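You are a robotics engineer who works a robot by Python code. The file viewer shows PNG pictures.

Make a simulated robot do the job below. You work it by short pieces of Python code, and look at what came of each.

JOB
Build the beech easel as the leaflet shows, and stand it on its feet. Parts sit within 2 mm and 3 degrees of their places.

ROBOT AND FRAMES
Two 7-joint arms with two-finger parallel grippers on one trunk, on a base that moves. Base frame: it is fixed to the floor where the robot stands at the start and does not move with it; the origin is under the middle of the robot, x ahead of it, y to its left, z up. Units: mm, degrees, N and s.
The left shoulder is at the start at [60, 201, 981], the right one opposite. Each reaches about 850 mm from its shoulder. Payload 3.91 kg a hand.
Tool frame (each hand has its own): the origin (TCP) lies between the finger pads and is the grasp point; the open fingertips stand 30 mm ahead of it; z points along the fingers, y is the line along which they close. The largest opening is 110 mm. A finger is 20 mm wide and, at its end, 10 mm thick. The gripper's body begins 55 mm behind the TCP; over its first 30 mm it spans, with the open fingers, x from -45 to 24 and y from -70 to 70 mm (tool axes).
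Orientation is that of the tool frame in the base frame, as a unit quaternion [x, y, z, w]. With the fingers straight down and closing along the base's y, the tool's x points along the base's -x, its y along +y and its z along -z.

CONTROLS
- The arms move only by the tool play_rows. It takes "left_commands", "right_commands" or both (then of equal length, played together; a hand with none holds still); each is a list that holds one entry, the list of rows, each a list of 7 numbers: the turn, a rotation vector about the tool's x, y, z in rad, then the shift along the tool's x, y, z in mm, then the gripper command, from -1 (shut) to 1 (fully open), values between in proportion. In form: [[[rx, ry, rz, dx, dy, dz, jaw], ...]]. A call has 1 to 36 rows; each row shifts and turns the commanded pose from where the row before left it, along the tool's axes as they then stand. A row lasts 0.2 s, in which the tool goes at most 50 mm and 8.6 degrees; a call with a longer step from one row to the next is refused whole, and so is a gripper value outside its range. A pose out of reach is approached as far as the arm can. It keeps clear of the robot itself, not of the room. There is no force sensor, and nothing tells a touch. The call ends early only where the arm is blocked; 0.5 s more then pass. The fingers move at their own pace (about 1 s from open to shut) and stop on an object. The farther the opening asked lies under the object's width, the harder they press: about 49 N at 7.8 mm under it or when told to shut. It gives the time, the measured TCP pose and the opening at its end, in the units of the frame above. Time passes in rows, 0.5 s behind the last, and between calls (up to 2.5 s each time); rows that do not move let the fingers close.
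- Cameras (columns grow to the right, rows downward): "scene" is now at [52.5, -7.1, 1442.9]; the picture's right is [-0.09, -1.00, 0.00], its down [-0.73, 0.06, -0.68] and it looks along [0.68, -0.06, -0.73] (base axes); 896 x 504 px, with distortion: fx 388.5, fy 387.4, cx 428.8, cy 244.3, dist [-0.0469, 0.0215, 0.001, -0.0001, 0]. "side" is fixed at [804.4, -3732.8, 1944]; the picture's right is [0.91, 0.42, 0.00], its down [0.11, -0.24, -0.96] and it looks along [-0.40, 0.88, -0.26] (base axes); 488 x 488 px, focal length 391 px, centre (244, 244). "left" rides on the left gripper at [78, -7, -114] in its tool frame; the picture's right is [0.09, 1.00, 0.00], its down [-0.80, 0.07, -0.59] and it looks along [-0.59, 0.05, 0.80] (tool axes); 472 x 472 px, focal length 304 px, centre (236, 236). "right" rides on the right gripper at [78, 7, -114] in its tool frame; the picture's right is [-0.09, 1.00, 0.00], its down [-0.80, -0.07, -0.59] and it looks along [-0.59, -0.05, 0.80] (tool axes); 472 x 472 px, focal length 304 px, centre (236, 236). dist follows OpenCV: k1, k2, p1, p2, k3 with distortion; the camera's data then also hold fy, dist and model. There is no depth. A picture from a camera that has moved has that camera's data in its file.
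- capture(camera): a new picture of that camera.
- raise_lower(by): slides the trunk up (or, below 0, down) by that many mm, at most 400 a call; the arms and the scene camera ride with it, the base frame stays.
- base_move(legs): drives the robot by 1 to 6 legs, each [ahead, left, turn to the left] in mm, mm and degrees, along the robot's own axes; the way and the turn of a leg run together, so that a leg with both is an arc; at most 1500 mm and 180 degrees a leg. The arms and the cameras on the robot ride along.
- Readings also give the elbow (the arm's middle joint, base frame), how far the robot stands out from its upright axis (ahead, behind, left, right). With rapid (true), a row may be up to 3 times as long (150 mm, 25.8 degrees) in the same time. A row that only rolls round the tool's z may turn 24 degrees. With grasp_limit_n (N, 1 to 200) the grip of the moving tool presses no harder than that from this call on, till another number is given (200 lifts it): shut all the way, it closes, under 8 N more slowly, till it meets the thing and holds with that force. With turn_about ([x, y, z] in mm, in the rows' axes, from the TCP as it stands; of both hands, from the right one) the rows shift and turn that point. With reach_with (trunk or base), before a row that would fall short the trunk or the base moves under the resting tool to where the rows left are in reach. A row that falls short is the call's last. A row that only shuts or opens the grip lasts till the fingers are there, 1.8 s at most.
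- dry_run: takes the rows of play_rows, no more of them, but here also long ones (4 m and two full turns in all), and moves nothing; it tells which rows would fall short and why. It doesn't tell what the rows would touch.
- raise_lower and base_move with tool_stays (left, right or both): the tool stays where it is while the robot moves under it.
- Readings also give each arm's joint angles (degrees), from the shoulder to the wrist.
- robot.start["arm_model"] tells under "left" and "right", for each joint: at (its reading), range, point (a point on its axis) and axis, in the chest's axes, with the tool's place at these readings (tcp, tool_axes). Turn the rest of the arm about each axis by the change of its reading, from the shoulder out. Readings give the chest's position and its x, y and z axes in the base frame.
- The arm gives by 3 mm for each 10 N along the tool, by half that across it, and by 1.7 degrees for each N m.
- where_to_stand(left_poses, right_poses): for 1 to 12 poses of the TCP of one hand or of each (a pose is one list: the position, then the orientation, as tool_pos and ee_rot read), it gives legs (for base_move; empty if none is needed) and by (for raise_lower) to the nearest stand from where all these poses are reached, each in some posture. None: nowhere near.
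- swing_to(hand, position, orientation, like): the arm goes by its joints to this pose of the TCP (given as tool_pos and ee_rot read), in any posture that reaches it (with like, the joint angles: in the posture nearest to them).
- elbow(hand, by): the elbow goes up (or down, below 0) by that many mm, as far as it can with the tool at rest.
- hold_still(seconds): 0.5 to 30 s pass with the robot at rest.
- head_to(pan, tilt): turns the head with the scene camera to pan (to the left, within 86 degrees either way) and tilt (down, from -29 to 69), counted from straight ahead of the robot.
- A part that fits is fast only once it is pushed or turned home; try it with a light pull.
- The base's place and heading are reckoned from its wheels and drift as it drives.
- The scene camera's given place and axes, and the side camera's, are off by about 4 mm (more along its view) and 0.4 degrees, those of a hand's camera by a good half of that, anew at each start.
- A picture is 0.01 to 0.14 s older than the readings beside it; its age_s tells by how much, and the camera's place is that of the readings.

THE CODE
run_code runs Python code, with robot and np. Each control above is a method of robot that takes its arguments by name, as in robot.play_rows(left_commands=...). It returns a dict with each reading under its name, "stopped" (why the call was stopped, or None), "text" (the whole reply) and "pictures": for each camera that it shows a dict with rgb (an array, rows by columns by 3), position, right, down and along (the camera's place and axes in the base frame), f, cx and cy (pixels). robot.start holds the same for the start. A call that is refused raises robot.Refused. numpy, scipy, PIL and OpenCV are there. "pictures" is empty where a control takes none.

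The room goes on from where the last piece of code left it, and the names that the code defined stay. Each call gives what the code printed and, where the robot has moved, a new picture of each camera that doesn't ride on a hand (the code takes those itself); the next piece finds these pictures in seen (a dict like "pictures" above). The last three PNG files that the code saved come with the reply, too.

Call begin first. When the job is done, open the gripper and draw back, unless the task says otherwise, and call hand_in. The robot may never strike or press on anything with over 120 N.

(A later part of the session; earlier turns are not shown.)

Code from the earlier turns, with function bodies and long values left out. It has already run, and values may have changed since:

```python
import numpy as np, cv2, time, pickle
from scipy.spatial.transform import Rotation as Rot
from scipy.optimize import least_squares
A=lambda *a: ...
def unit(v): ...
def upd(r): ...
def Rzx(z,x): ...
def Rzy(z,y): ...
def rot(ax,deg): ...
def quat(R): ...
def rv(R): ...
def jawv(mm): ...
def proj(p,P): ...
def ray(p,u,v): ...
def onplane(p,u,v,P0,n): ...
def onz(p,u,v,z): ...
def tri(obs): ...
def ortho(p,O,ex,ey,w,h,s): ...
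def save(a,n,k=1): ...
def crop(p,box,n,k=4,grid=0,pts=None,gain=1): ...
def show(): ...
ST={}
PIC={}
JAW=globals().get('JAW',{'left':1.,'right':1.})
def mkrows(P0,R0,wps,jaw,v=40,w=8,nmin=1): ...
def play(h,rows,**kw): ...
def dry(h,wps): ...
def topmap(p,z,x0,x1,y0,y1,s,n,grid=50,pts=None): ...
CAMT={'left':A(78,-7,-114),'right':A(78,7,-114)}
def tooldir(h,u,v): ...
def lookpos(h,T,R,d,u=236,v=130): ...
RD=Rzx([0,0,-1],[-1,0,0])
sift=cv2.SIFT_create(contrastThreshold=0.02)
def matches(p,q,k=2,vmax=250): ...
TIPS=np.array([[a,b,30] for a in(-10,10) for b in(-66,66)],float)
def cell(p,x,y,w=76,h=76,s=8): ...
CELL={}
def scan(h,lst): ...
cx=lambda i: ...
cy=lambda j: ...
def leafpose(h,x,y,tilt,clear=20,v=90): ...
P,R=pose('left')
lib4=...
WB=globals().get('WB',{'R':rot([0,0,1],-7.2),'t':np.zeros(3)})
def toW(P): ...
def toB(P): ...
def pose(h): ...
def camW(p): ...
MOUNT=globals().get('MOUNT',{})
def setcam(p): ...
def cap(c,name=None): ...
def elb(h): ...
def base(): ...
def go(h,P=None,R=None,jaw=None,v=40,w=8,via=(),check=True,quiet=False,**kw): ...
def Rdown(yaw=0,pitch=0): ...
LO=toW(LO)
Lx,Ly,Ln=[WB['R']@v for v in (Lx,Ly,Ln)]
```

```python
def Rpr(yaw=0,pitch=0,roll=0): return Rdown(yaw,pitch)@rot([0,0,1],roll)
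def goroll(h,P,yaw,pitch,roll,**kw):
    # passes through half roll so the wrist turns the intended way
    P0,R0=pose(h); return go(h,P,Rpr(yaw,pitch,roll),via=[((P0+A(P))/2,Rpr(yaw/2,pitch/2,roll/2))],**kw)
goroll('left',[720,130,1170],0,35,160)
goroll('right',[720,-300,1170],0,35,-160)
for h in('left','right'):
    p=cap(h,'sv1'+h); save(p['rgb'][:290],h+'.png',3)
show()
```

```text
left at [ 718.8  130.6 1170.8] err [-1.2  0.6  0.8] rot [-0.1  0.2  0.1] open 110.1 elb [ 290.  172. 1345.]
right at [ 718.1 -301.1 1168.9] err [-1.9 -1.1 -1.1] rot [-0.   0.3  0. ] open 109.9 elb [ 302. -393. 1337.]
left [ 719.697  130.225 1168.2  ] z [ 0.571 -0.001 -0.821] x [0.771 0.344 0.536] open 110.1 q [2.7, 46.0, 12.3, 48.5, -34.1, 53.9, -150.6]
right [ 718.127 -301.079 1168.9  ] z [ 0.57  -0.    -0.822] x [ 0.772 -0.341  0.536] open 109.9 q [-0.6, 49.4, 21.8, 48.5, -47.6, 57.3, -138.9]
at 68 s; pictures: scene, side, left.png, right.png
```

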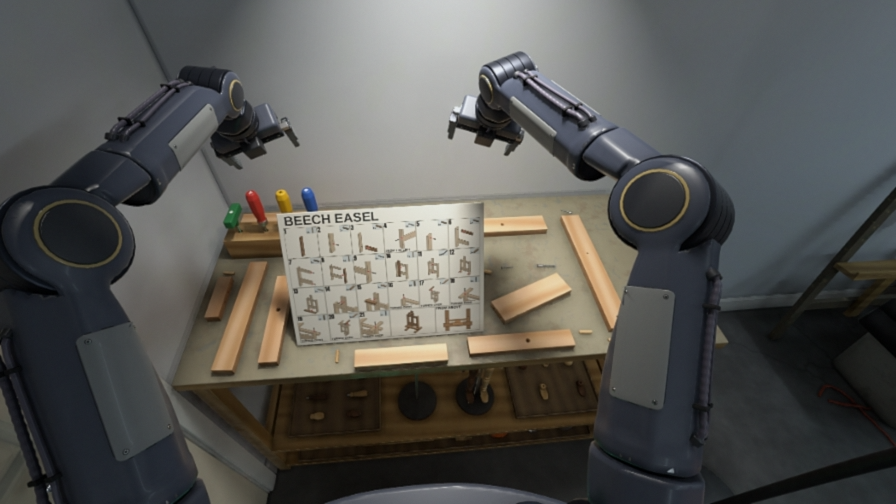

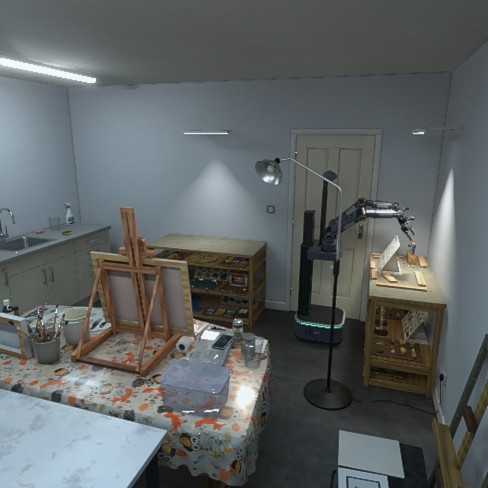

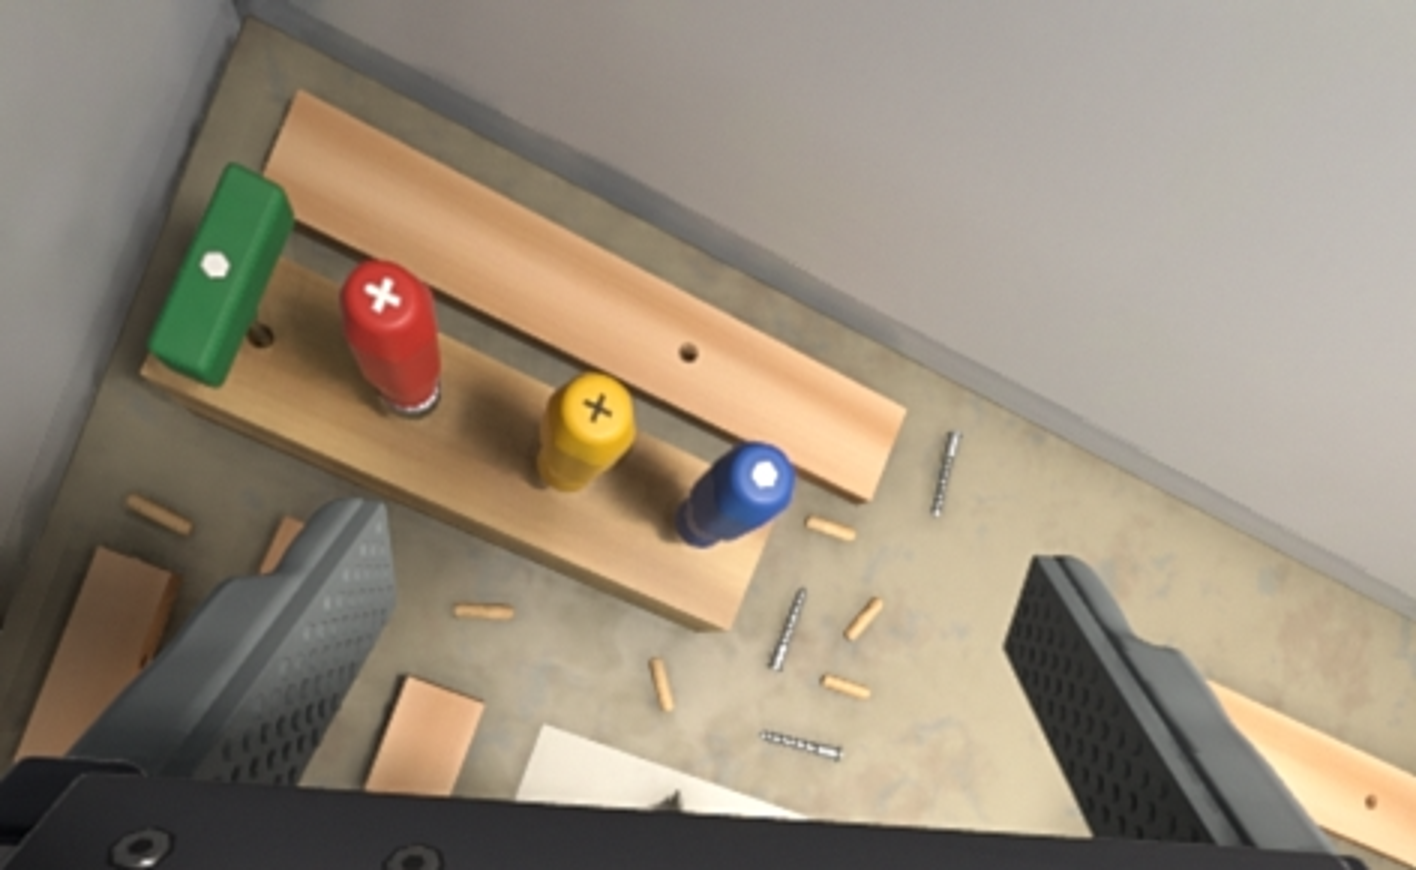

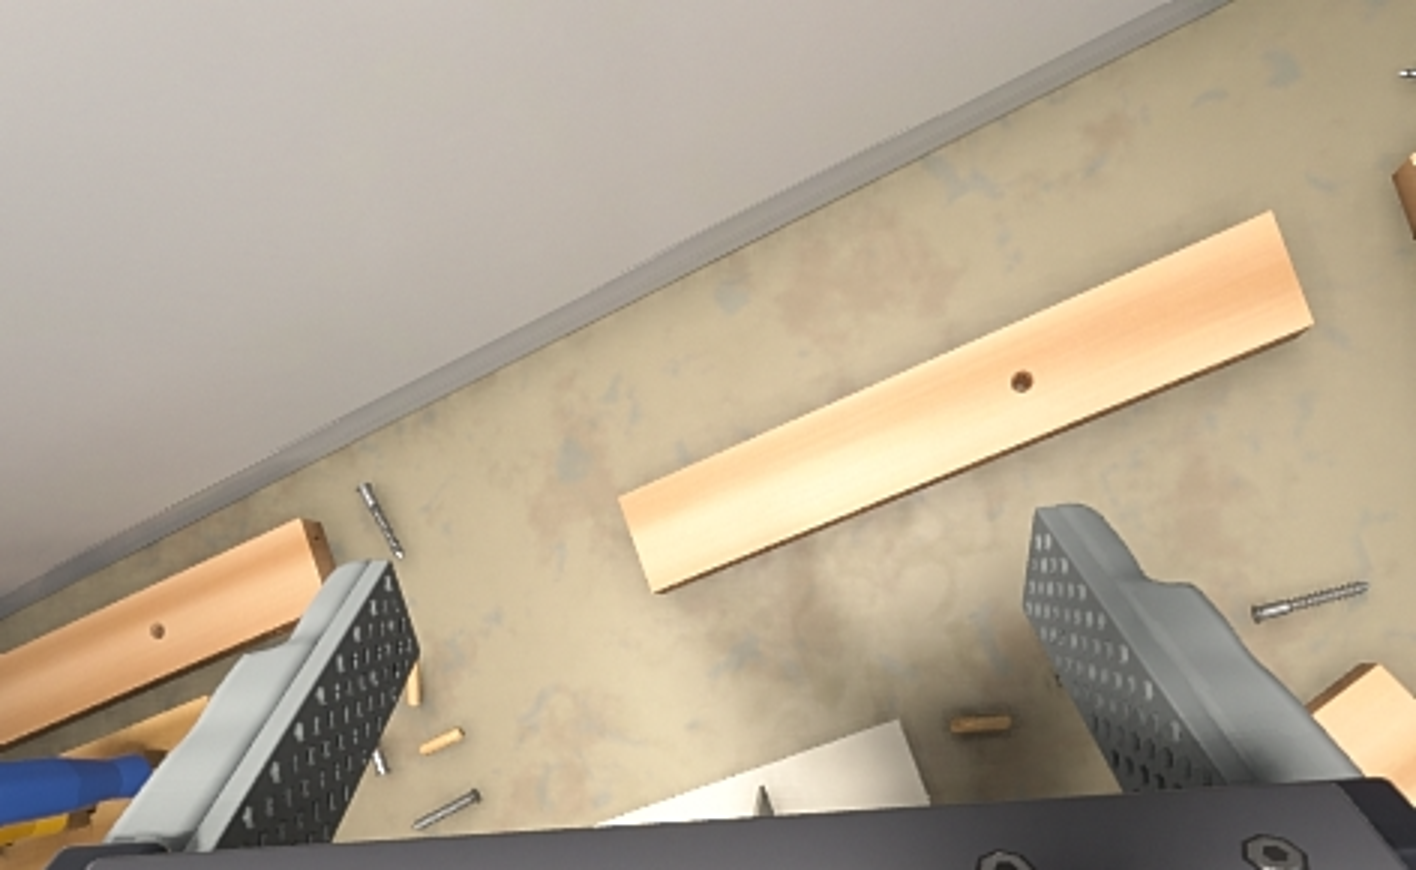

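```python
go('left',[700,0,1170],Rpr(0,25,160),quiet=True); cap('left','sv2left')
go('right',[700,-520,1100],Rpr(0,30,-160),quiet=True); cap('right','sv2right')
go('right',[620,-520,1080],Rpr(0,20,-160),quiet=True); cap('right','sv3right')
go('left',[650,200,1170],Rpr(0,25,160),quiet=True); cap('left','sv3left')
go('left',[480,130,1200],Rpr(0,20,0),via=[([560,160,1200],Rpr(0,22,80))])
go('right',[480,-420,1150],Rpr(0,20,0),via=[([550,-450,1120],Rpr(0,20,-80))])
def handpts(h,op=110):
    pts=[[a,s*b,c] for a in(-10,10) for s in(-1,1) for b in(op/2,op/2+12) for c in(30,0,-30)]
    pts+=[[a,b,c] for a in(-45,24) for b in(-72,0,72) for c in(-55,-85)]+[[a,b,-120] for a in(-50,35) for b in(-72,72)]
    pts+=[CAMT[h]+[a,b,c] for a in(-20,28) for b in(-22,22) for c in(-30,15)]
    pts+=[[a,b,c] for a in(-50,50) for b in(-55,55) for c in(-160,-255)]
    return np.array(pts,float)
CAL={'left':[],'right':[]}
def calviews(h,x,lst):
    for yaw,pitch,roll,d in lst:
        R=Rpr(yaw,pitch,roll); T=LO+Lx*x+Ly*160
        P=lookpos(h,T,R,d,236,130); Q=P+handpts(h)@R.T
        cl=((Q-LO)@Ln).min()
        if cl<35 or Q[:,2].min()<860: print('skip',yaw,pitch,roll,cl); continue
        try: go(h,P,R,quiet=True)
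        except RuntimeError as e: print('skip',yaw,pitch,roll,str(e)[:200]); continue
        robot.hold_still(seconds=0.5)
        CAL[h].append(cap(h))
    print(len(CAL[h]),elb(h))
calviews('right',300,[(0,30,0,260),(20,35,0,240),(-20,35,0,240),(0,50,0,220),(0,15,0,280),(0,40,-45,240),(15,50,-80,240),(0,60,-110,260),(0,45,-60,300),(0,35,0,300),(0,40,45,240),(-10,50,80,250),(0,55,110,260),(0,40,50,300),(0,30,0,230)])
go('right',[480,-420,1100],Rpr(0,20,0))
```

```text
left at [ 479.4  127.8 1200.4] err [-0.6 -2.2  0.4] rot [-0.3  0.2  0.3] open 110.1 elb [ 108.  179. 1449.]
right at [ 480.  -420.  1149.5] err [ 0.   0.  -0.5] rot [ 0.3  0.1 -0.4] open 109.9 elb [ 114. -438. 1439.]
15 [ 211. -287. 1422.]
right at [ 479.3 -420.2 1099.8] err [-0.7 -0.2 -0.2] rot [ 0.1 -0.4 -0.2] open 109.9 elb [ 131. -429. 1438.]
at 120 s; pictures: scene, side
```

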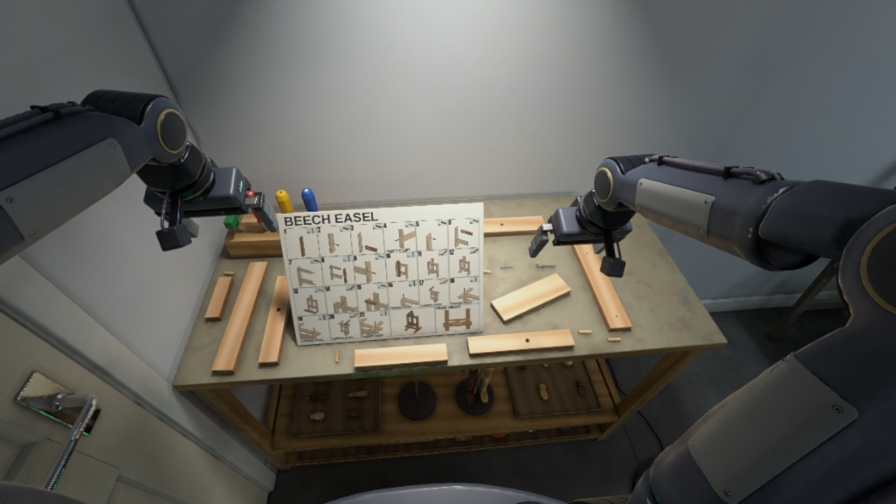

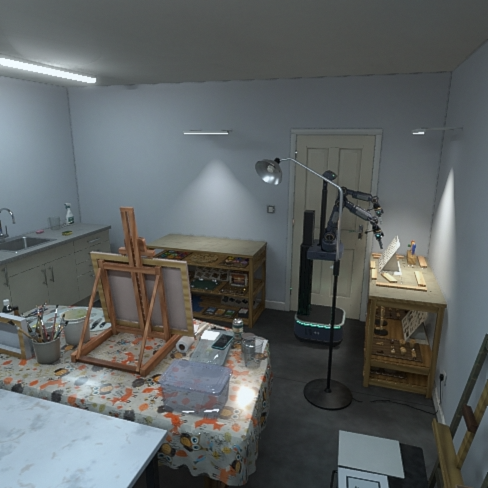

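```python
calviews('left',150,[(0,30,0,260),(20,35,0,240),(-20,35,0,240),(0,50,0,220),(0,15,0,280),(0,40,45,240),(-15,50,80,240),(0,60,110,260),(0,45,60,300),(0,35,0,300),(0,40,-45,240),(10,50,-80,250),(0,55,-110,260),(0,40,-50,300),(0,30,0,230)])
go('left',[440,130,1150],Rpr(0,20,0))
def feats(p,k=2):
    g=cv2.resize(cv2.cvtColor(p['rgb'],cv2.COLOR_RGB2GRAY),None,fx=k,fy=k,interpolation=cv2.INTER_CUBIC)
    m=np.full(g.shape,255,np.uint8); m[260*k:]=0
    kp,de=sift.detectAndCompute(g,m); return (np.array([q.pt for q in kp])+.5)/k-.5,de
def leafortho(p,s=2): return ortho(p,LO+Ly*310,Lx,-Ly,440,320,s)
save(np.vstack([np.hstack([leafortho(p,1) for p in CAL[h][i:i+4]]) for h in CAL for i in (0,4)]),'c.png')
```

```text
15 [ 193.   18. 1428.]
left at [ 439.7  133.  1150. ] err [-0.3  3.   0. ] rot [-0.2 -0.2  0.1] open 110.1 elb [  78.  164. 1456.]
at 155 s; pictures: scene, side, c.png
```

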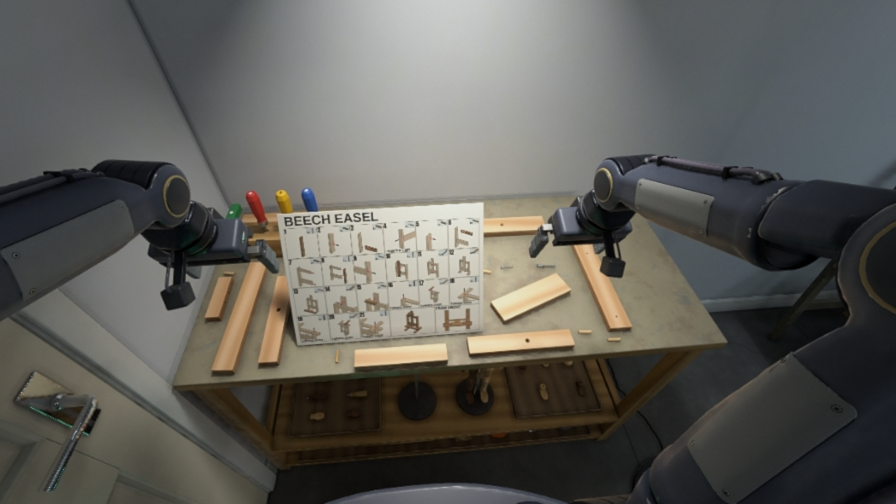

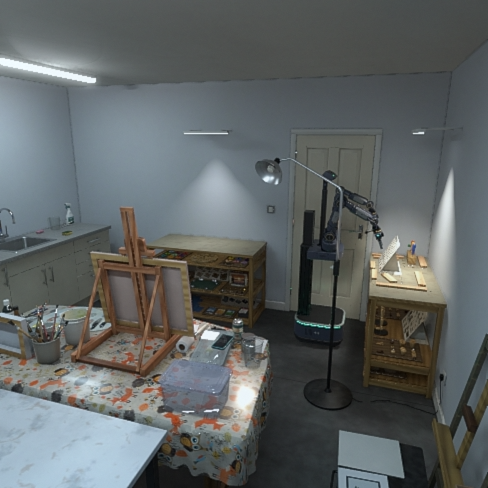

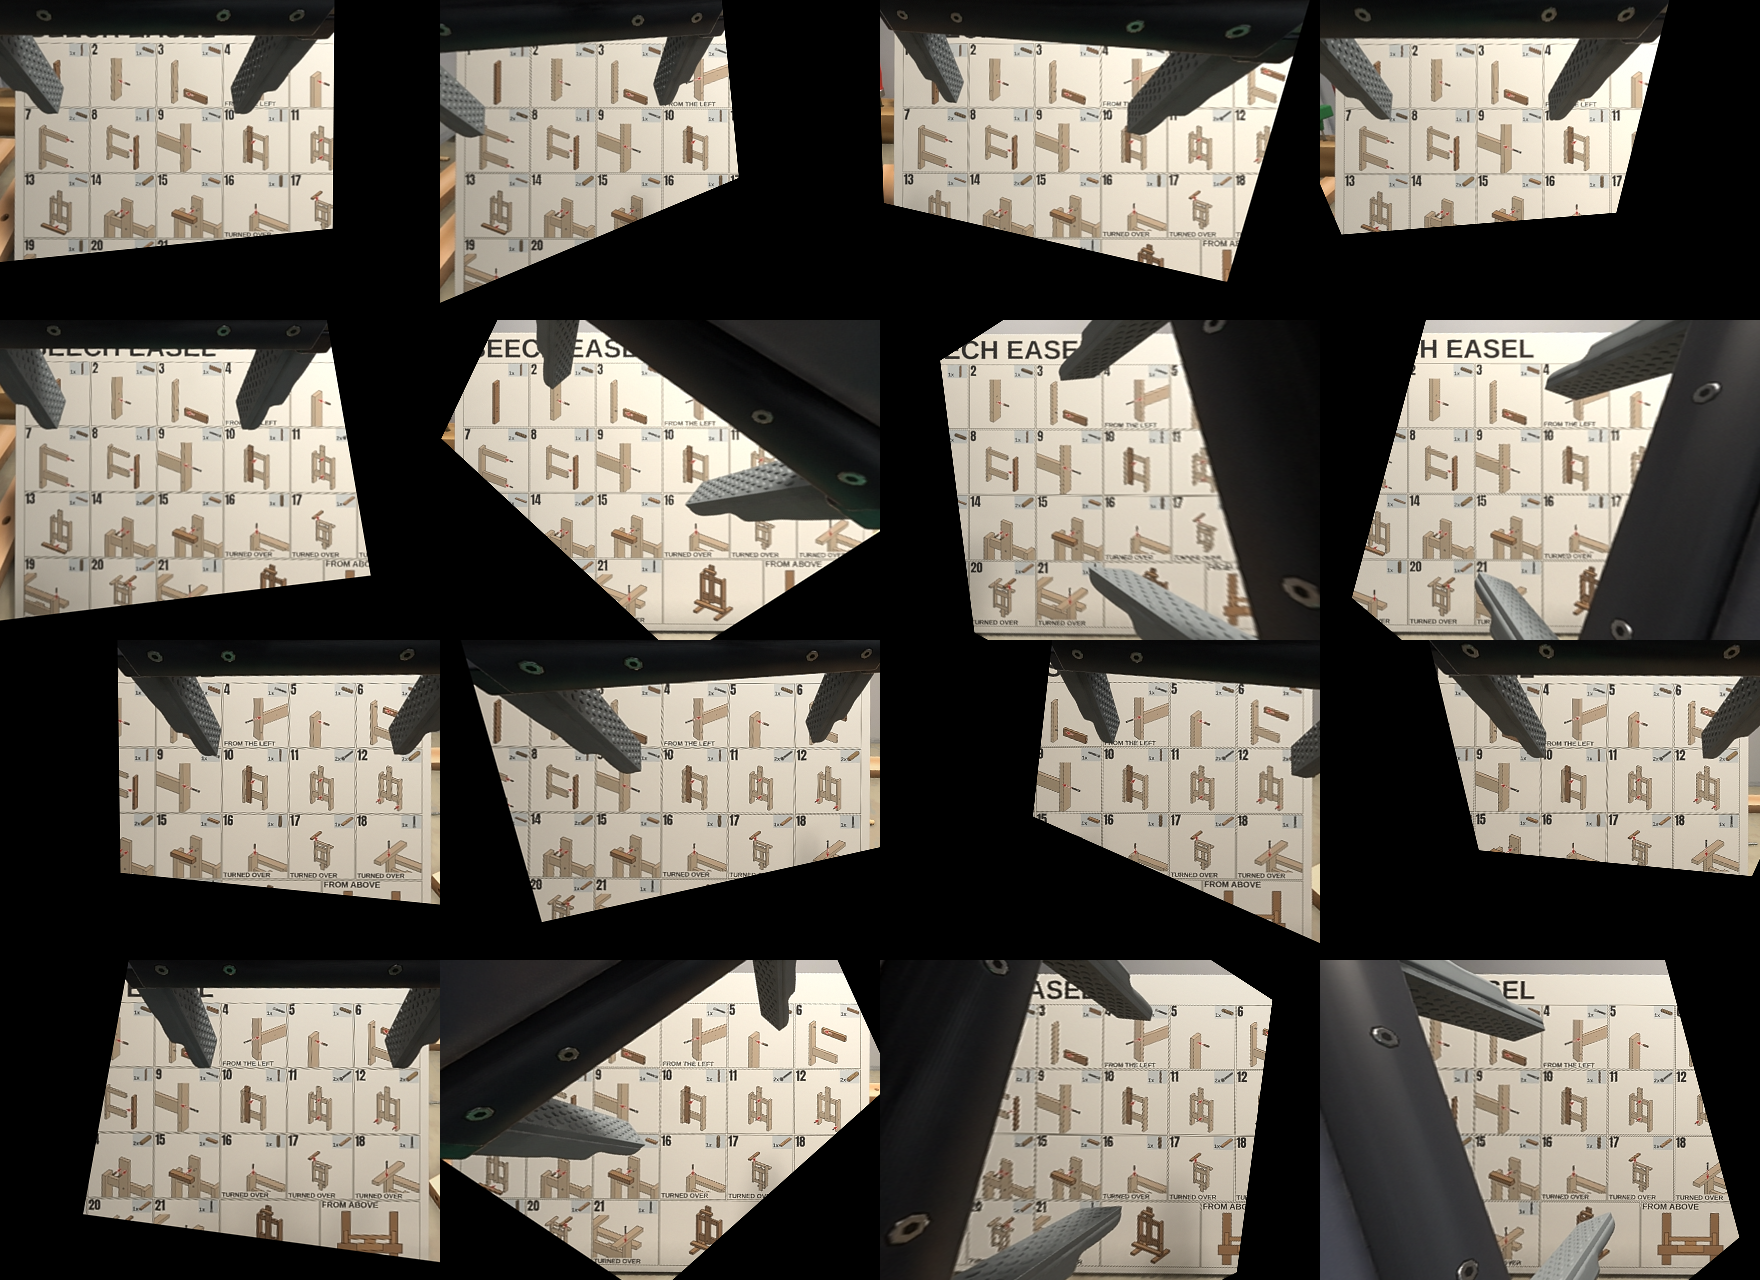

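```python
def rawC(p): return np.stack([p['raw'][k] for k in('right','down','along')],1)
def orth(M): U,_,V=np.linalg.svd(M); return U@V
M0={};T0={}
for h in CAL:
    M0[h]=orth(np.mean([p[h+'_pose'][1].T@rawC(p) for p in CAL[h]],0))
    ts=np.array([p[h+'_pose'][1].T@(p['raw']['position']-p[h+'_pose'][0]) for p in CAL[h]]); T0[h]=ts.mean(0)
    print(h,T0[h],ts.std(0),np.std([rv(p[h+'_pose'][1].T@rawC(p)@M0[h].T) for p in CAL[h]],0))
views=[(h,p) for h in CAL for p in CAL[h]]
FE=[]
for h,p in views:
    g=cv2.cvtColor(leafortho(p,2),cv2.COLOR_RGB2GRAY)
    m=(cv2.erode((cv2.medianBlur(g,21)>110).astype(np.uint8),np.ones((15,15)))*255).astype(np.uint8); m[:,:30]=0; m[:,850:]=0; m[:25]=0; m[615:]=0
    kp,de=sift.detectAndCompute(g,m); xy=np.array([q.pt for q in kp])/2
    FE.append((xy,de,proj(p,LO+Ly*310+xy[:,:1]*Lx-xy[:,1:]*Ly)))
OB=[]
for i in range(len(views)):
    for j in range(i):
        ms=[a for a,b in cv2.BFMatcher().knnMatch(FE[i][1],FE[j][1],k=2) if a.distance<.7*b.distance]
        a=np.array([q.queryIdx for q in ms],int); b=np.array([q.trainIdx for q in ms],int)
        ok=np.linalg.norm(FE[i][0][a]-FE[j][0][b],axis=1)<10; a,b=a[ok],b[ok]
        if len(a)<20: continue
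        H,inl=cv2.findHomography(FE[i][0][a],FE[j][0][b],cv2.RANSAC,0.4); a,b=a[inl[:,0]>0],b[inl[:,0]>0]
        s=np.random.permutation(len(a))[:25]
        OB.append((i,j,FE[i][2][a[s]],FE[j][2][b[s]]))
print(len(OB))
def cams(x,pv):
    out=[]
    for k,(h,p) in enumerate(views):
        o=0 if h=='left' else 7
        Rt=orth(rawC(p))@M0[h].T; Pt=p['raw']['position']-Rt@T0[h]
        if pv: d=x[17+6*k:23+6*k]; Pt=Pt+d[:3]; Rt=Rot.from_rotvec(np.radians(d[3:])).as_matrix()@Rt
        out.append((Pt+Rt@(T0[h]+x[o:o+3]),Rt@Rot.from_rotvec(np.radians(x[o+3:o+6])).as_matrix()@M0[h],304.1+x[o+6]))
    return out
def res(x,pv):
    cs=cams(x,pv); n=unit(Ln+x[15]*Lx/100+x[16]*Ly/100); c0=LO+Lx*220+Ly*150+Ln*x[14]; out=[]
    def hit(c,uv):
        d=np.c_[(uv-236)/c[2],np.ones(len(uv))]@c[1].T
        return c[0]+d*(((c0-c[0])@n)/(d@n))[:,None]
    for i,j,a,b in OB:
        e=hit(cs[i],a)-hit(cs[j],b); out.append(np.r_[e@Lx,e@Ly])
    out=np.concatenate(out)/0.3
    if pv: out=np.r_[out,(x[17:].reshape(-1,6)/[.3,.3,.3,.06,.06,.06]).ravel()*3]
    return out
s=least_squares(res,np.zeros(17),args=(False,)); print(s.x, np.std(res(np.zeros(17),False))*.3, np.std(s.fun)*.3)
s2=least_squares(res,np.r_[s.x,np.zeros(6*len(views))],args=(True,),max_nfev=8); print(s2.x[:17],np.std(s2.fun[:-6*len(views)])*.3); print(s2.x[17:].reshape(-1,6).round(2))
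```

```text
left [  77.825   -7.789 -113.975] [1.424 1.325 0.841] [0.091 0.075 0.137]
right [  77.715    7.253 -114.236] [1.033 1.181 0.759] [0.071 0.072 0.153]
430
[ 0.632  1.431  0.578  0.303  0.026  0.069  2.925  1.989 -0.857 -0.464  0.007  0.025 -0.321  4.616 -0.993 -0.812  0.825] 1.526792187336082 1.1942310694221818
[-0.721  0.867  0.886  0.129  0.118  0.079  0.81   0.274 -0.655  0.636  0.04   0.103 -0.137  0.715 -0.555 -0.57   0.776] 0.15654823004552282
[[-0.56  0.24  0.11 -0.    0.06 -0.05]
 [-0.78 -0.38  0.43  0.    0.04  0.02]
 [-1.32 -0.55  0.4  -0.06  0.08 -0.09]
 [ 0.11  0.48  0.    0.04 -0.02  0.01]
 [-0.48  0.77 -0.66  0.04  0.05  0.01]
 [-0.67  0.15 -0.44  0.04  0.04 -0.01]
 [ 0.88  0.28  0.41 -0.03 -0.1   0.05]
 [ 0.66 -0.5  -0.39 -0.03 -0.04 -0.04]
 [-0.09 -0.56  0.17  0.02  0.   -0.04]
 [ 0.4   1.25  0.    0.07 -0.05  0.07]
 [-0.34 -1.21 -1.04 -0.05  0.06 -0.05]
 [ 0.39  0.2   0.26  0.    0.01 -0.01]
 [-0.36  1.23  0.13  0.02 -0.02  0.13]
 [ 1.28 -0.36  0.4  -0.02 -0.14 -0.02]
 [ 1.01  0.12  1.02 -0.03 -0.08  0.05]
 [ 0.54  0.56 -0.17  0.06 -0.02 -0.09]
 [-0.2  -0.16  0.2   0.04  0.05  0.03]
 [ 0.59  0.78 -0.55 -0.04  0.02  0.08]
 [-1.21 -1.01  0.35 -0.06 -0.   -0.01]
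 [ 0.28 -1.    0.32 -0.04 -0.01 -0.11]
 [ 0.55 -0.62 -0.29 -0.03 -0.01 -0.01]
 [ 0.02  0.2   0.53  0.02  0.01  0.11]
 [ 0.36 -0.39 -0.01 -0.02 -0.05 -0.05]
 [ 0.13  0.42 -1.04  0.    0.02  0.05]
 [-0.01  0.16 -0.12  0.08 -0.01 -0.08]
 [-0.27  0.03  1.01 -0.01  0.01  0.01]
 [ 0.3   0.52  0.73 -0.02 -0.07  0.04]
 [-1.02 -0.98 -0.76 -0.05  0.09  0.01]
 [ 0.7  -0.13 -0.79  0.01 -0.   -0.03]
 [-0.9   0.46 -0.24  0.01  0.08  0.04]]
at 155 s; pictures: none, as the robot has not moved
```

```python
R=Rpr(0,35,0); P=lookpos('right',LO+Lx*300+Ly*160,R,230,236,130)
go('right',P,R)
ref=None
for i in range(8):
    p=cap('right')
    g=cv2.cvtColor(p['rgb'],cv2.COLOR_RGB2GRAY)[10:160,130:340].astype(np.float32)
    if ref is None: ref=g
    w=np.eye(2,3,dtype=np.float32); cv2.findTransformECC(ref,g,w,cv2.MOTION_TRANSLATION)
    print(ST['time_s'],ST['right_tool_pos'],ST['chest position'],ST['robot x, y, heading'],p['raw']['position'],p['raw']['along'],'img',w[:,2],'pred',proj(p,LO+Lx*300+Ly*160))
    upd(robot.hold_still(seconds=0.5 if i<5 else 2))
```

```text
right at [ 516.5 -170.3 1038.8] err [-0.7  0.4  0.9] rot [-0.2  0.4  0.3] open 109.9 elb [ 196. -261. 1427.]
156.9 [533.8, -104.2, 1038.8] [0.9, -120.1, 1130.8] [-0.4, -120.3, 7.3] [ 386.304 -163.103 1087.6  ] [ 0.945 -0.051 -0.325] img [-0.  0.] pred [[235.76  132.875]]
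157.4 [533.9, -104.7, 1038.5] [0.9, -120.2, 1130.8] [-0.4, -120.3, 7.3] [ 386.947 -164.394 1089.6  ] [ 0.944 -0.047 -0.326] img [0.798 0.336] pred [[236.431 130.331]]
157.9 [533.5, -104.4, 1039.1] [0.9, -120.2, 1130.8] [-0.4, -120.3, 7.3] [ 386.935 -164.493 1089.6  ] [ 0.944 -0.047 -0.326] img [0.905 0.312] pred [[236.569 130.357]]
158.4 [533.5, -104.4, 1039.1] [0.9, -120.2, 1130.8] [-0.4, -120.3, 7.3] [ 386.935 -164.493 1089.6  ] [ 0.944 -0.047 -0.326] img [0.91  0.288] pred [[236.569 130.363]]
158.9 [533.5, -104.4, 1039.1] [0.9, -120.2, 1130.8] [-0.4, -120.3, 7.3] [ 386.935 -164.493 1089.6  ] [ 0.944 -0.047 -0.326] img [0.9   0.309] pred [[236.569 130.363]]
159.4 [533.5, -104.4, 1039.1] [0.9, -120.2, 1130.8] [-0.4, -120.3, 7.3] [ 386.935 -164.493 1089.6  ] [ 0.944 -0.047 -0.326] img [0.917 0.309] pred [[236.569 130.363]]
161.4 [533.5, -104.4, 1039.1] [0.9, -120.2, 1130.8] [-0.4, -120.3, 7.3] [ 386.935 -164.493 1089.6  ] [ 0.944 -0.047 -0.326] img [0.923 0.315] pred [[236.569 130.363]]
163.4 [533.5, -104.4, 1039.1] [0.9, -120.2, 1130.8] [-0.4, -120.3, 7.3] [ 386.935 -164.493 1089.6  ] [ 0.944 -0.047 -0.326] img [0.931 0.314] pred [[236.569 130.363]]
at 165 s; pictures: scene, side
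```

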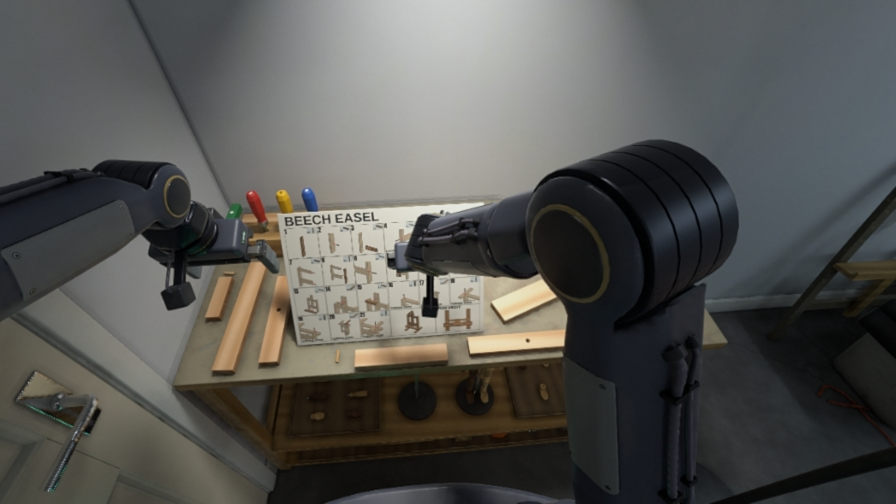

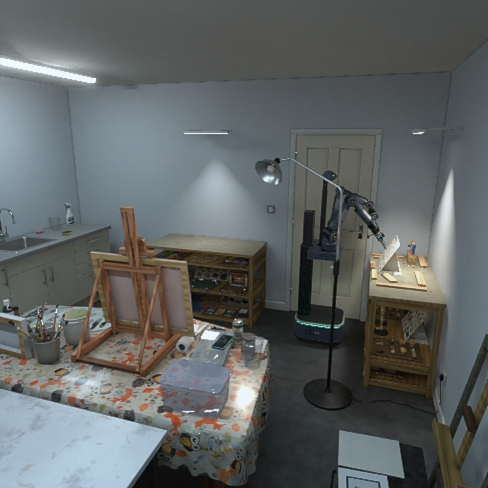

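```python
def shiftimg(p):
    g=cv2.cvtColor(p['rgb'],cv2.COLOR_RGB2GRAY)[60:160,170:300].astype(np.float32); return g
ref=shiftimg(cap('right')); P0,R0=pose('right'); cum=np.zeros(3); rec=[]
for d in [(0,0,0),(0,0,0),(0,.3,0),(0,.3,0),(0,.3,0),(0,-.3,0),(0,-.3,0),(0,-.3,0),(0,1,0),(0,1,0),(0,-2,0),(.5,0,0),(.5,0,0),(-1,0,0),(0,20,0),(0,-20,0),(20,0,0),(-20,0,0),(0,0,-30),(0,0,30),(0,0,0),(0,0,0)]:
    play('right',[[0,0,0,*d,1]]); Pa=pose('right')[0]; upd(robot.hold_still(seconds=.6)); cum+=d
    p=cap('right'); w=np.eye(2,3,dtype=np.float32)
    if np.abs(cum).max()<5: cv2.findTransformECC(ref,shiftimg(p),w,cv2.MOTION_TRANSLATION)
    P1,R1=pose('right')
    print(cum,'read0',(R0.T@(Pa-P0)-cum).round(1),'read',(R0.T@(P1-P0)-cum).round(1),rv(R0.T@R1).round(1),'cam',(R0.T@(p['raw']['position']-P0)-cum-T0['right']).round(1),rv(R0.T@rawC(p)@M0['right'].T).round(2),'img mm',(w[:,2]*230/304*.94).round(2))
```

```text
[0. 0. 0.] read0 [0. 0. 0.] read [0. 0. 0.] [0. 0. 0.] cam [ 0.2 -0.8 -0.6] [-0.02 -0.08 -0.01] img mm [-0.02  0.  ]
[0. 0. 0.] read0 [0. 0. 0.] read [0. 0. 0.] [0. 0. 0.] cam [ 0.2 -0.8 -0.6] [-0.02 -0.08 -0.01] img mm [-0.   -0.01]
[0.  0.3 0. ] read0 [ 0.  -0.3  0. ] read [ 0.  -0.3  0. ] [0. 0. 0.] cam [ 0.2 -1.1 -0.6] [-0.02 -0.08 -0.01] img mm [ 0.01 -0.  ]
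[0.  0.6 0. ] read0 [ 1.8 -0.2  0.9] read [ 1.7 -0.1  0.9] [0. 0. 0.] cam [1.3 0.2 1.6] [ 0.08 -0.2  -0.04] img mm [-0.67  0.57]
[0.  0.9 0. ] read0 [ 1.7 -0.4  0.9] read [ 1.7 -0.4  0.9] [0. 0. 0.] cam [ 1.3 -0.1  1.6] [ 0.08 -0.2  -0.04] img mm [-0.67  0.57]
[0.  0.6 0. ] read0 [-0.5 -1.3  2. ] read [-0.6 -1.3  2. ] [0. 0. 0.] cam [ 0.5 -0.4  1.3] [-0.05 -0.1   0.06] img mm [-0.37 -0.48]
[0.  0.3 0. ] read0 [-0.6 -1.   2. ] read [-0.6 -1.   2. ] [0. 0. 0.] cam [ 0.5 -0.1  1.3] [-0.05 -0.1   0.06] img mm [-0.35 -0.42]
[ 0. -0.  0.] read0 [-0.6 -0.7  2. ] read [-0.6 -0.7  2. ] [0. 0. 0.] cam [0.5 0.2 1.3] [-0.05 -0.1   0.06] img mm [-0.37 -0.43]
[0. 1. 0.] read0 [ 0.3  0.5 -0.6] read [ 0.3  0.6 -0.6] [0. 0. 0.] cam [ 0.3 -0.3  2.4] [-0.02 -0.12 -0.03] img mm [-1.08 -0.65]
[0. 2. 0.] read0 [-0.4 -0.2  1.4] read [-0.5 -0.2  1.3] [0. 0. 0.] cam [ 0.3 -0.2  1.6] [-0.01 -0.12  0.03] img mm [-2.03 -0.55]
[0. 0. 0.] read0 [0.9 0.6 0.9] read [0.7 0.4 0.6] [0. 0. 0.] cam [ 0.3 -0.5  1.8] [-0.03 -0.15  0.06] img mm [-0.49 -0.28]
[0.5 0.  0. ] read0 [0.2 0.4 0.6] read [0.2 0.4 0.6] [0. 0. 0.] cam [-0.2 -0.5  1.8] [-0.03 -0.15  0.06] img mm [-0.49 -0.25]
[1. 0. 0.] read0 [ 0.5 -0.5  1.5] read [ 0.6 -0.5  1.5] [-0.  -0.1 -0.1] cam [0.1 0.2 1.7] [-0.05 -0.17 -0.02] img mm [-0.19  1.11]
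[0. 0. 0.] read0 [-0.   0.   2.3] read [-0.1  0.   2.3] [-0.  -0.1 -0.1] cam [ 1.2 -0.2  2.6] [-0.02 -0.11  0.02] img mm [0.1  0.05]
[ 0. 20.  0.] read0 [ 0.6 -0.7  0.2] read [ 0.6 -1.   0.3] [-0.  -0.1 -0.1] cam [0.3 0.1 2.1] [-0.05 -0.18 -0.03] img mm [0. 0.]
[0. 0. 0.] read0 [0.2 0.1 3. ] read [0.7 1.1 1.2] [-0.1 -0.1 -0.1] cam [1.4 0.4 1.7] [ 0.02 -0.17  0.03] img mm [-0.93 -0.15]
[20.  0.  0.] read0 [-0.1  1.3  2. ] read [-0.1  1.5  2.1] [-0.1 -0.1 -0.1] cam [0.8 0.2 0.5] [ 0.01 -0.16 -0.04] img mm [0. 0.]
[0. 0. 0.] read0 [ 0.  -0.3  1.2] read [-0.1 -0.7  1.1] [-0.1 -0.  -0.1] cam [-0.3 -0.7  1.7] [ 0.06 -0.13 -0.02] img mm [-0.28 -1.03]
[  0.   0. -30.] read0 [1.4 1.  2.6] read [1.3 0.9 3.3] [ 0.  -0.1 -0. ] cam [ 0.7 -0.1  3.3] [-0.12 -0.13 -0.  ] img mm [0. 0.]
[0. 0. 0.] read0 [0.4 0.5 2.4] read [0.7 0.3 2.4] [-0.2 -0.1 -0. ] cam [0.5 0.8 2.7] [-0.09 -0.13  0.06] img mm [-0.57 -0.46]
[0. 0. 0.] read0 [0.7 0.3 2.4] read [0.7 0.3 2.3] [-0.2 -0.1 -0. ] cam [0.4 0.8 2.6] [-0.09 -0.13  0.06] img mm [-0.63 -0.49]
[0. 0. 0.] read0 [0.7 0.3 2.4] read [0.7 0.3 2.4] [-0.2 -0.1 -0. ] cam [0.4 0.8 2.6] [-0.09 -0.13  0.06] img mm [-0.62 -0.49]
at 188 s; pictures: scene, side
```

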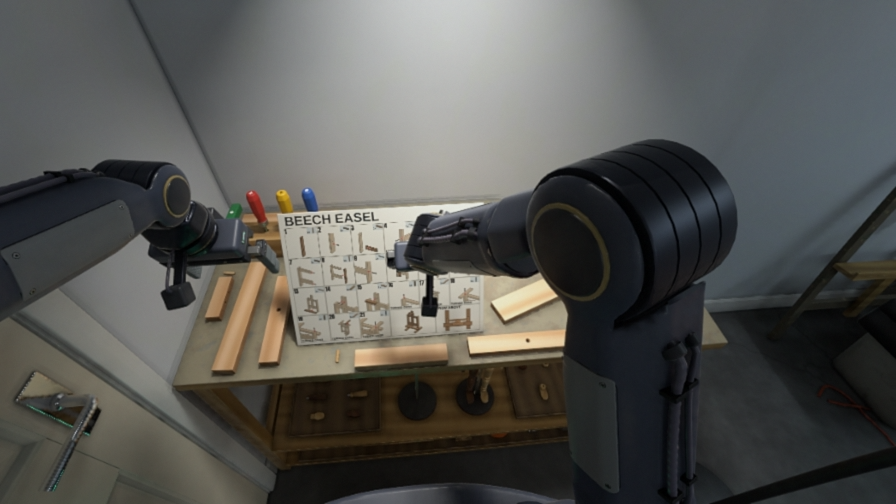

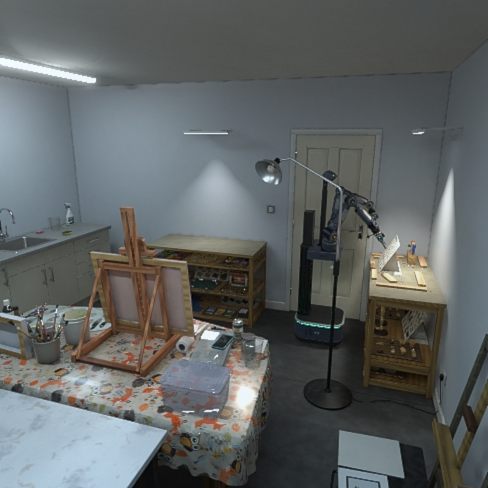

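```python
T0={'left':A(77.7,-7.0,-114.1),'right':A(77.7,7.0,-114.1)}
print(M0['left'].round(4),M0['right'].round(4))
Fl=np.diag([1,-1,1.]); Ms=orth((M0['left']+Fl@M0['right']@np.diag([-1,1,1.]))/2); M0={'left':Ms,'right':Fl@Ms@np.diag([-1,1,1.])}
def res2(x):
    r=res(x,True); n=6*len(views)
    return np.r_[r[:-n],(x[17:].reshape(-1,6)/[.5,.5,.5,.05,.05,.05]).ravel()*3,x[6]*100,x[13]*100,x[[0,1,2,7,8,9]]/1.5*3,x[[3,4,5,10,11,12]]/.2*3]
s3=least_squares(res2,s2.x,max_nfev=8); x=s3.x; print(x[:17],x[17:].reshape(-1,6).std(0))
for h,o in(('left',0),('right',7)):
    MOUNT[h]=(T0[h]+x[o:o+3],Rot.from_rotvec(np.radians(x[o+3:o+6])).as_matrix()@M0[h],304.1)
n=unit(Ln+x[15]*Lx/100+x[16]*Ly/100); c0=LO+Lx*220+Ly*150+Ln*x[14]
LO=LO-n*((LO-c0)@n); Ln=n; Lx=unit(np.cross([0,0,1],Ln)); Ly=np.cross(Ln,Lx); print(LO,Ln)
for (h,p),c_ in zip(views,cams(x,True)):
    p['position']=c_[0]; p['right'],p['down'],p['along']=c_[1].T; p['f']=c_[2]
lib5=r'''
CMD=globals().get('CMD',{}); COV=globals().get('COV',{})
def skew(v): return np.array([[0,-v[2],v[1]],[v[2],0,-v[0]],[-v[1],v[0],0]])
RM=np.diag([.75**2]*3+[np.radians(.1)**2]*3)
def resync(h): CMD[h]=pose(h); COV[h]=RM.copy()
def kupd(h):
    P,R=CMD[h]; Pm,Rm=pose(h); z=np.r_[Pm-P,Rot.from_matrix(Rm@R.T).as_rotvec()]
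    S=COV[h]+RM
    if z@np.linalg.solve(S,z)>25: return False
    K=COV[h]@np.linalg.inv(S); d=K@z; COV[h]=(np.eye(6)-K)@COV[h]
    CMD[h]=(P+d[:3],Rot.from_rotvec(d[3:]).as_matrix()@R); return True
def integ(h,rows):
    P,R=CMD[h]; P0=P
    for r in rows: P=P+R@A(r[3:6]); R=R@Rot.from_rotvec(r[:3]).as_matrix()
    F=np.eye(6); F[:3,3:]=-skew(P-P0); k=min(1,np.linalg.norm(P-P0)/100+.1)
    COV[h]=F@COV[h]@F.T+k*np.diag([.15**2]*3+[np.radians(.02)**2]*3); CMD[h]=(P,R)
def play(h,rows,**kw):
    for i in range(0,len(rows),36):
        r=upd(robot.play_rows(**{h+'_commands':[rows[i:i+36]]},**kw)); integ(h,rows[i:i+36])
        if r['stopped']:
            print('STOPPED',r['stopped']); upd(robot.hold_still(seconds=.5)); resync(h); break
    return r
def dry(h,wps):
    P,R=CMD[h]; rows=mkrows(P,R,wps,JAW[h],v=4000,w=170)
    return robot.dry_run(**{h+'_commands':[rows]})
def dev(h):
    P,R=CMD[h]; Pm,Rm=pose(h); return (Pm-P).round(1),rv(Rm@R.T).round(1)
def go(h,P=None,R=None,jaw=None,v=40,w=8,via=(),check=True,quiet=False,free=True,settle=2,**kw):
    P0,R0=CMD[h]
    P=P0 if P is None else A(P); R=R0 if R is None else R
    if jaw is not None: JAW[h]=jawv(jaw)
    wps=[(A(a),R if b is None else b) for a,b in via]+[(P,R)]
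    if check and (np.linalg.norm(P-P0)>15 or len(via) or np.linalg.norm(rv(R@R0.T))>3):
        d=dry(h,wps)
        if 'every row is in reach' not in d['text']: raise RuntimeError(d['text'])
    r=play(h,mkrows(P0,R0,wps,JAW[h],v,w)+[[0,0,0,0,0,0,JAW[h]]]*settle,**kw)
    P1,R1=pose(h); ok=kupd(h) if free and not r['stopped'] else True
    if not quiet or not ok: print(h,'at',P1.round(1),'err',(P1-P).round(1),'rot',rv(R1@R.T).round(1),'open',ST[h+'_opening'],'elb',elb(h),'' if ok else 'DEVIATES')
    if r['stopped']: raise RuntimeError('stopped: '+str(r['stopped']))
    return r
def mv(h,d,**kw): return go(h,CMD[h][0]+A(d),**kw)
def grip(h,mm,force=None,quiet=False):
    JAW[h]=jawv(mm); kw={} if force is None else {'grasp_limit_n':force}
    play(h,[[0,0,0,0,0,0,JAW[h]]]*4,**kw)
    if not quiet: print(h,'opening',ST[h+'_opening'],'dev',*dev(h))
    return ST[h+'_opening']
def avgpose(L):
    w=np.array([a[0] for a in L],float); w/=w.sum(); wr=np.array([a[1] for a in L],float); wr/=wr.sum()
    return sum(k*a[2] for k,a in zip(w,L)), orth(sum(k*a[3] for k,a in zip(wr,L)))
def orth(M): U,_,V=np.linalg.svd(M); return U@V
def rawC(p): return np.stack([p['raw'][k] for k in('right','down','along')],1)
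def cap(c,name=None):
    r=robot.capture(camera=c); p=camW(r['pictures'][c]); p['cam']=c
    p['st']=dict(ST); p['raw']={k:p[k].copy() for k in('position','right','down','along')}
    for h in('left','right'):
        L=[(1/.36,1/.006,*pose(h))]
        if h==c:
            Rt=orth(rawC(p))@M0[h].T; L.append((1/.27,1/.0025,p['raw']['position']-Rt@T0[h],Rt))
        Pm,Rm=avgpose(L)
        if np.linalg.norm(Pm-CMD[h][0])<(1.8 if h==c else 2.3) and np.linalg.norm(rv(Rm@CMD[h][1].T))<.3: L.append((1/.3,1/.005,*CMD[h]))
        p[h+'_pose']=avgpose(L); p[h+'_open']=ST[h+'_opening']
    setcam(p)
    if name: PIC[name]=p
    return p
def intool(p,h=None):
    h=h or p['cam']; P,R=p[h+'_pose']; q=dict(p); q['position']=R.T@(p['position']-P)
    for k in('right','down','along'): q[k]=R.T@p[k]
    return q
'''
open('lib5.py','w').write(lib5); exec(lib5)
upd(robot.hold_still(seconds=.5))
for h in('left','right'): resync(h)
go('right',[480,-420,1100],Rpr(0,20,0))
out=[]
for h in('left','right'):
    p=cap(h); q=intool(p); o=p[h+'_open']/2
    pts=proj(q,[[a,s*b,30] for a in(-10,10) for s in(-1,1) for b in(o,o+10)])
    out.append(crop(p,(60,140,420,280),None,5,0,pts,gain=2))
save(np.vstack(out),'c.png')
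```

```text
[[ 0.088 -0.801 -0.592]
 [ 0.996  0.071  0.052]
 [ 0.    -0.595  0.804]] [[-0.087 -0.801 -0.592]
 [ 0.996 -0.07  -0.052]
 [ 0.    -0.594  0.804]]
[-1.121  0.857  1.127  0.111  0.129  0.111  0.005 -0.047 -0.621  0.846  0.043  0.113 -0.096  0.004 -0.395 -0.584  0.786] [0.768 0.7   0.584 0.03  0.026 0.041]
[489.296 129.958 806.438] [-0.866 -0.     0.5  ]
right at [ 477.3 -420.  1100.7] err [-2.7 -0.   0.7] rot [-0.1 -0.1 -0.2] open 109.9 elb [ 128. -432. 1440.]
at 191 s; pictures: scene, side, c.png
```

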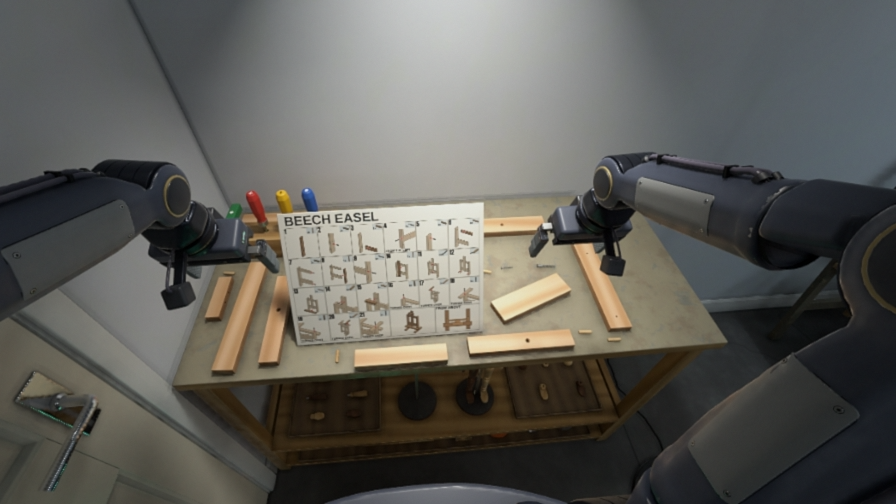

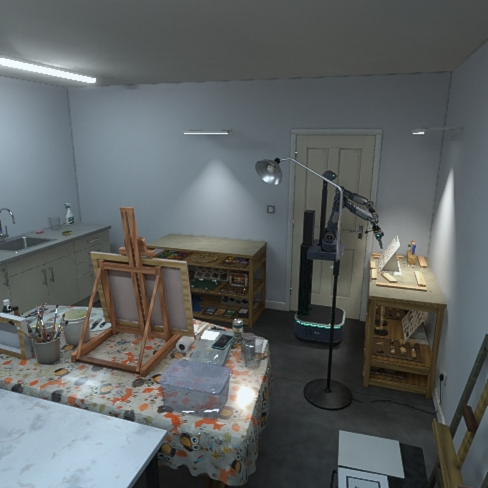

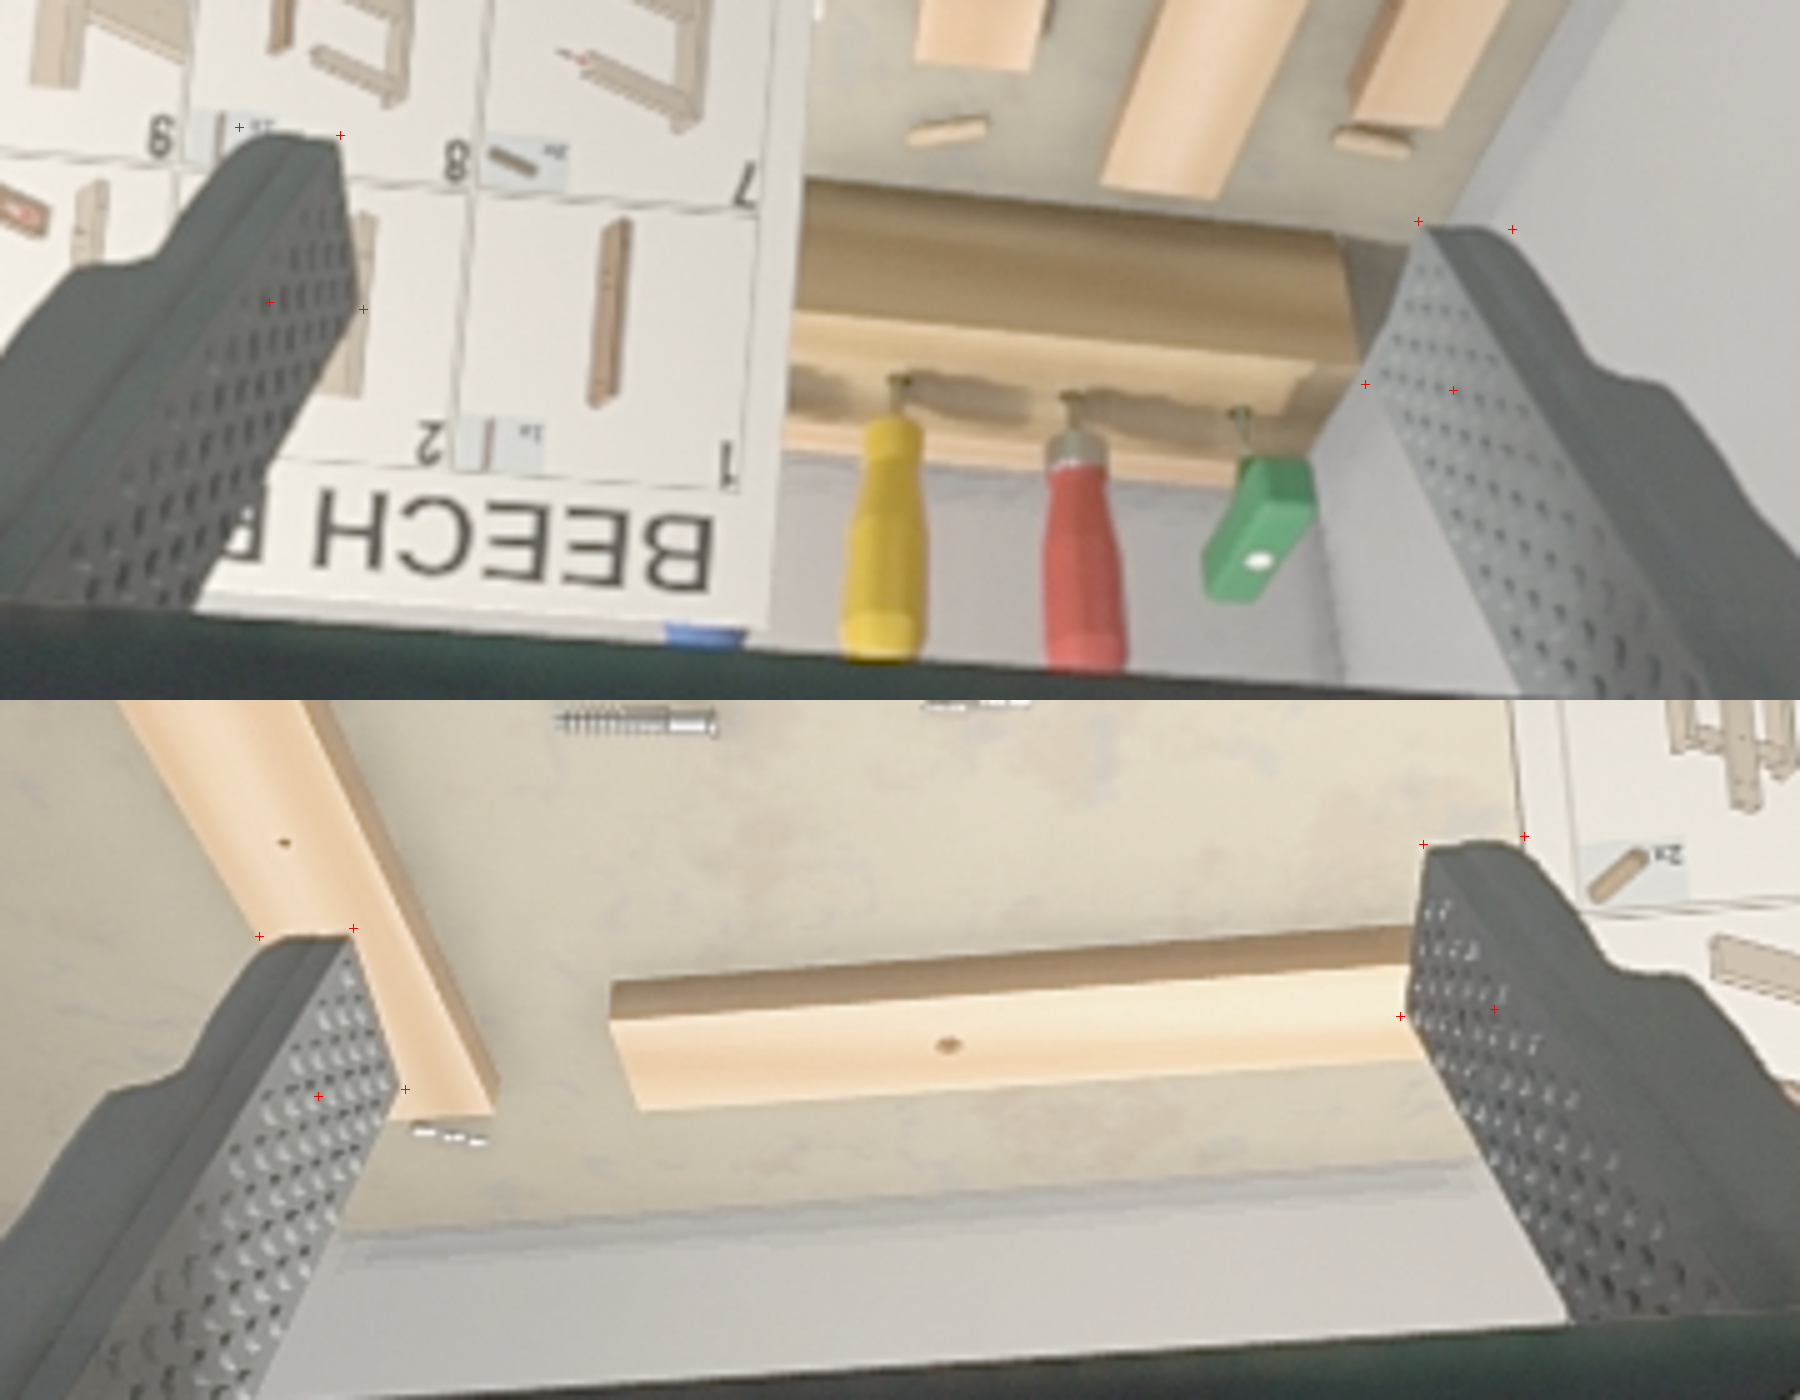

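```python
for k,p in PIC.items():
    if k.startswith('sv'):
        h=p['cam']; Rt=orth(rawC(p))@M0[h].T; p[h+'_pose']=(p['raw']['position']-Rt@T0[h],Rt); setcam(p)
V=[]
for P,R in [([500,-430,960],Rpr(0,0)),([560,-520,960],Rpr(0,0)),([620,-420,960],Rpr(0,10)),([640,-560,960],Rpr(0,20)),([520,-640,960],Rpr(0,0)),([460,-560,940],Rpr(0,0))]:
    go('right',P,R,quiet=True); V.append(cap('right'))
def ncc(a,b,m):
    a=a.astype(float);b=b.astype(float); a=a-cv2.GaussianBlur(a,(0,0),6); b=b-cv2.GaussianBlur(b,(0,0),6)
    a=a[m];b=b[m]; return (a*b).sum()/np.sqrt((a*a).sum()*(b*b).sum())
save(np.vstack([np.hstack([p['rgb'][:290][::-1,::-1] for p in V[i:i+2]]) for i in(0,2,4)]),'c.png',2)
```

```text
at 199 s; pictures: scene, side, c.png
```

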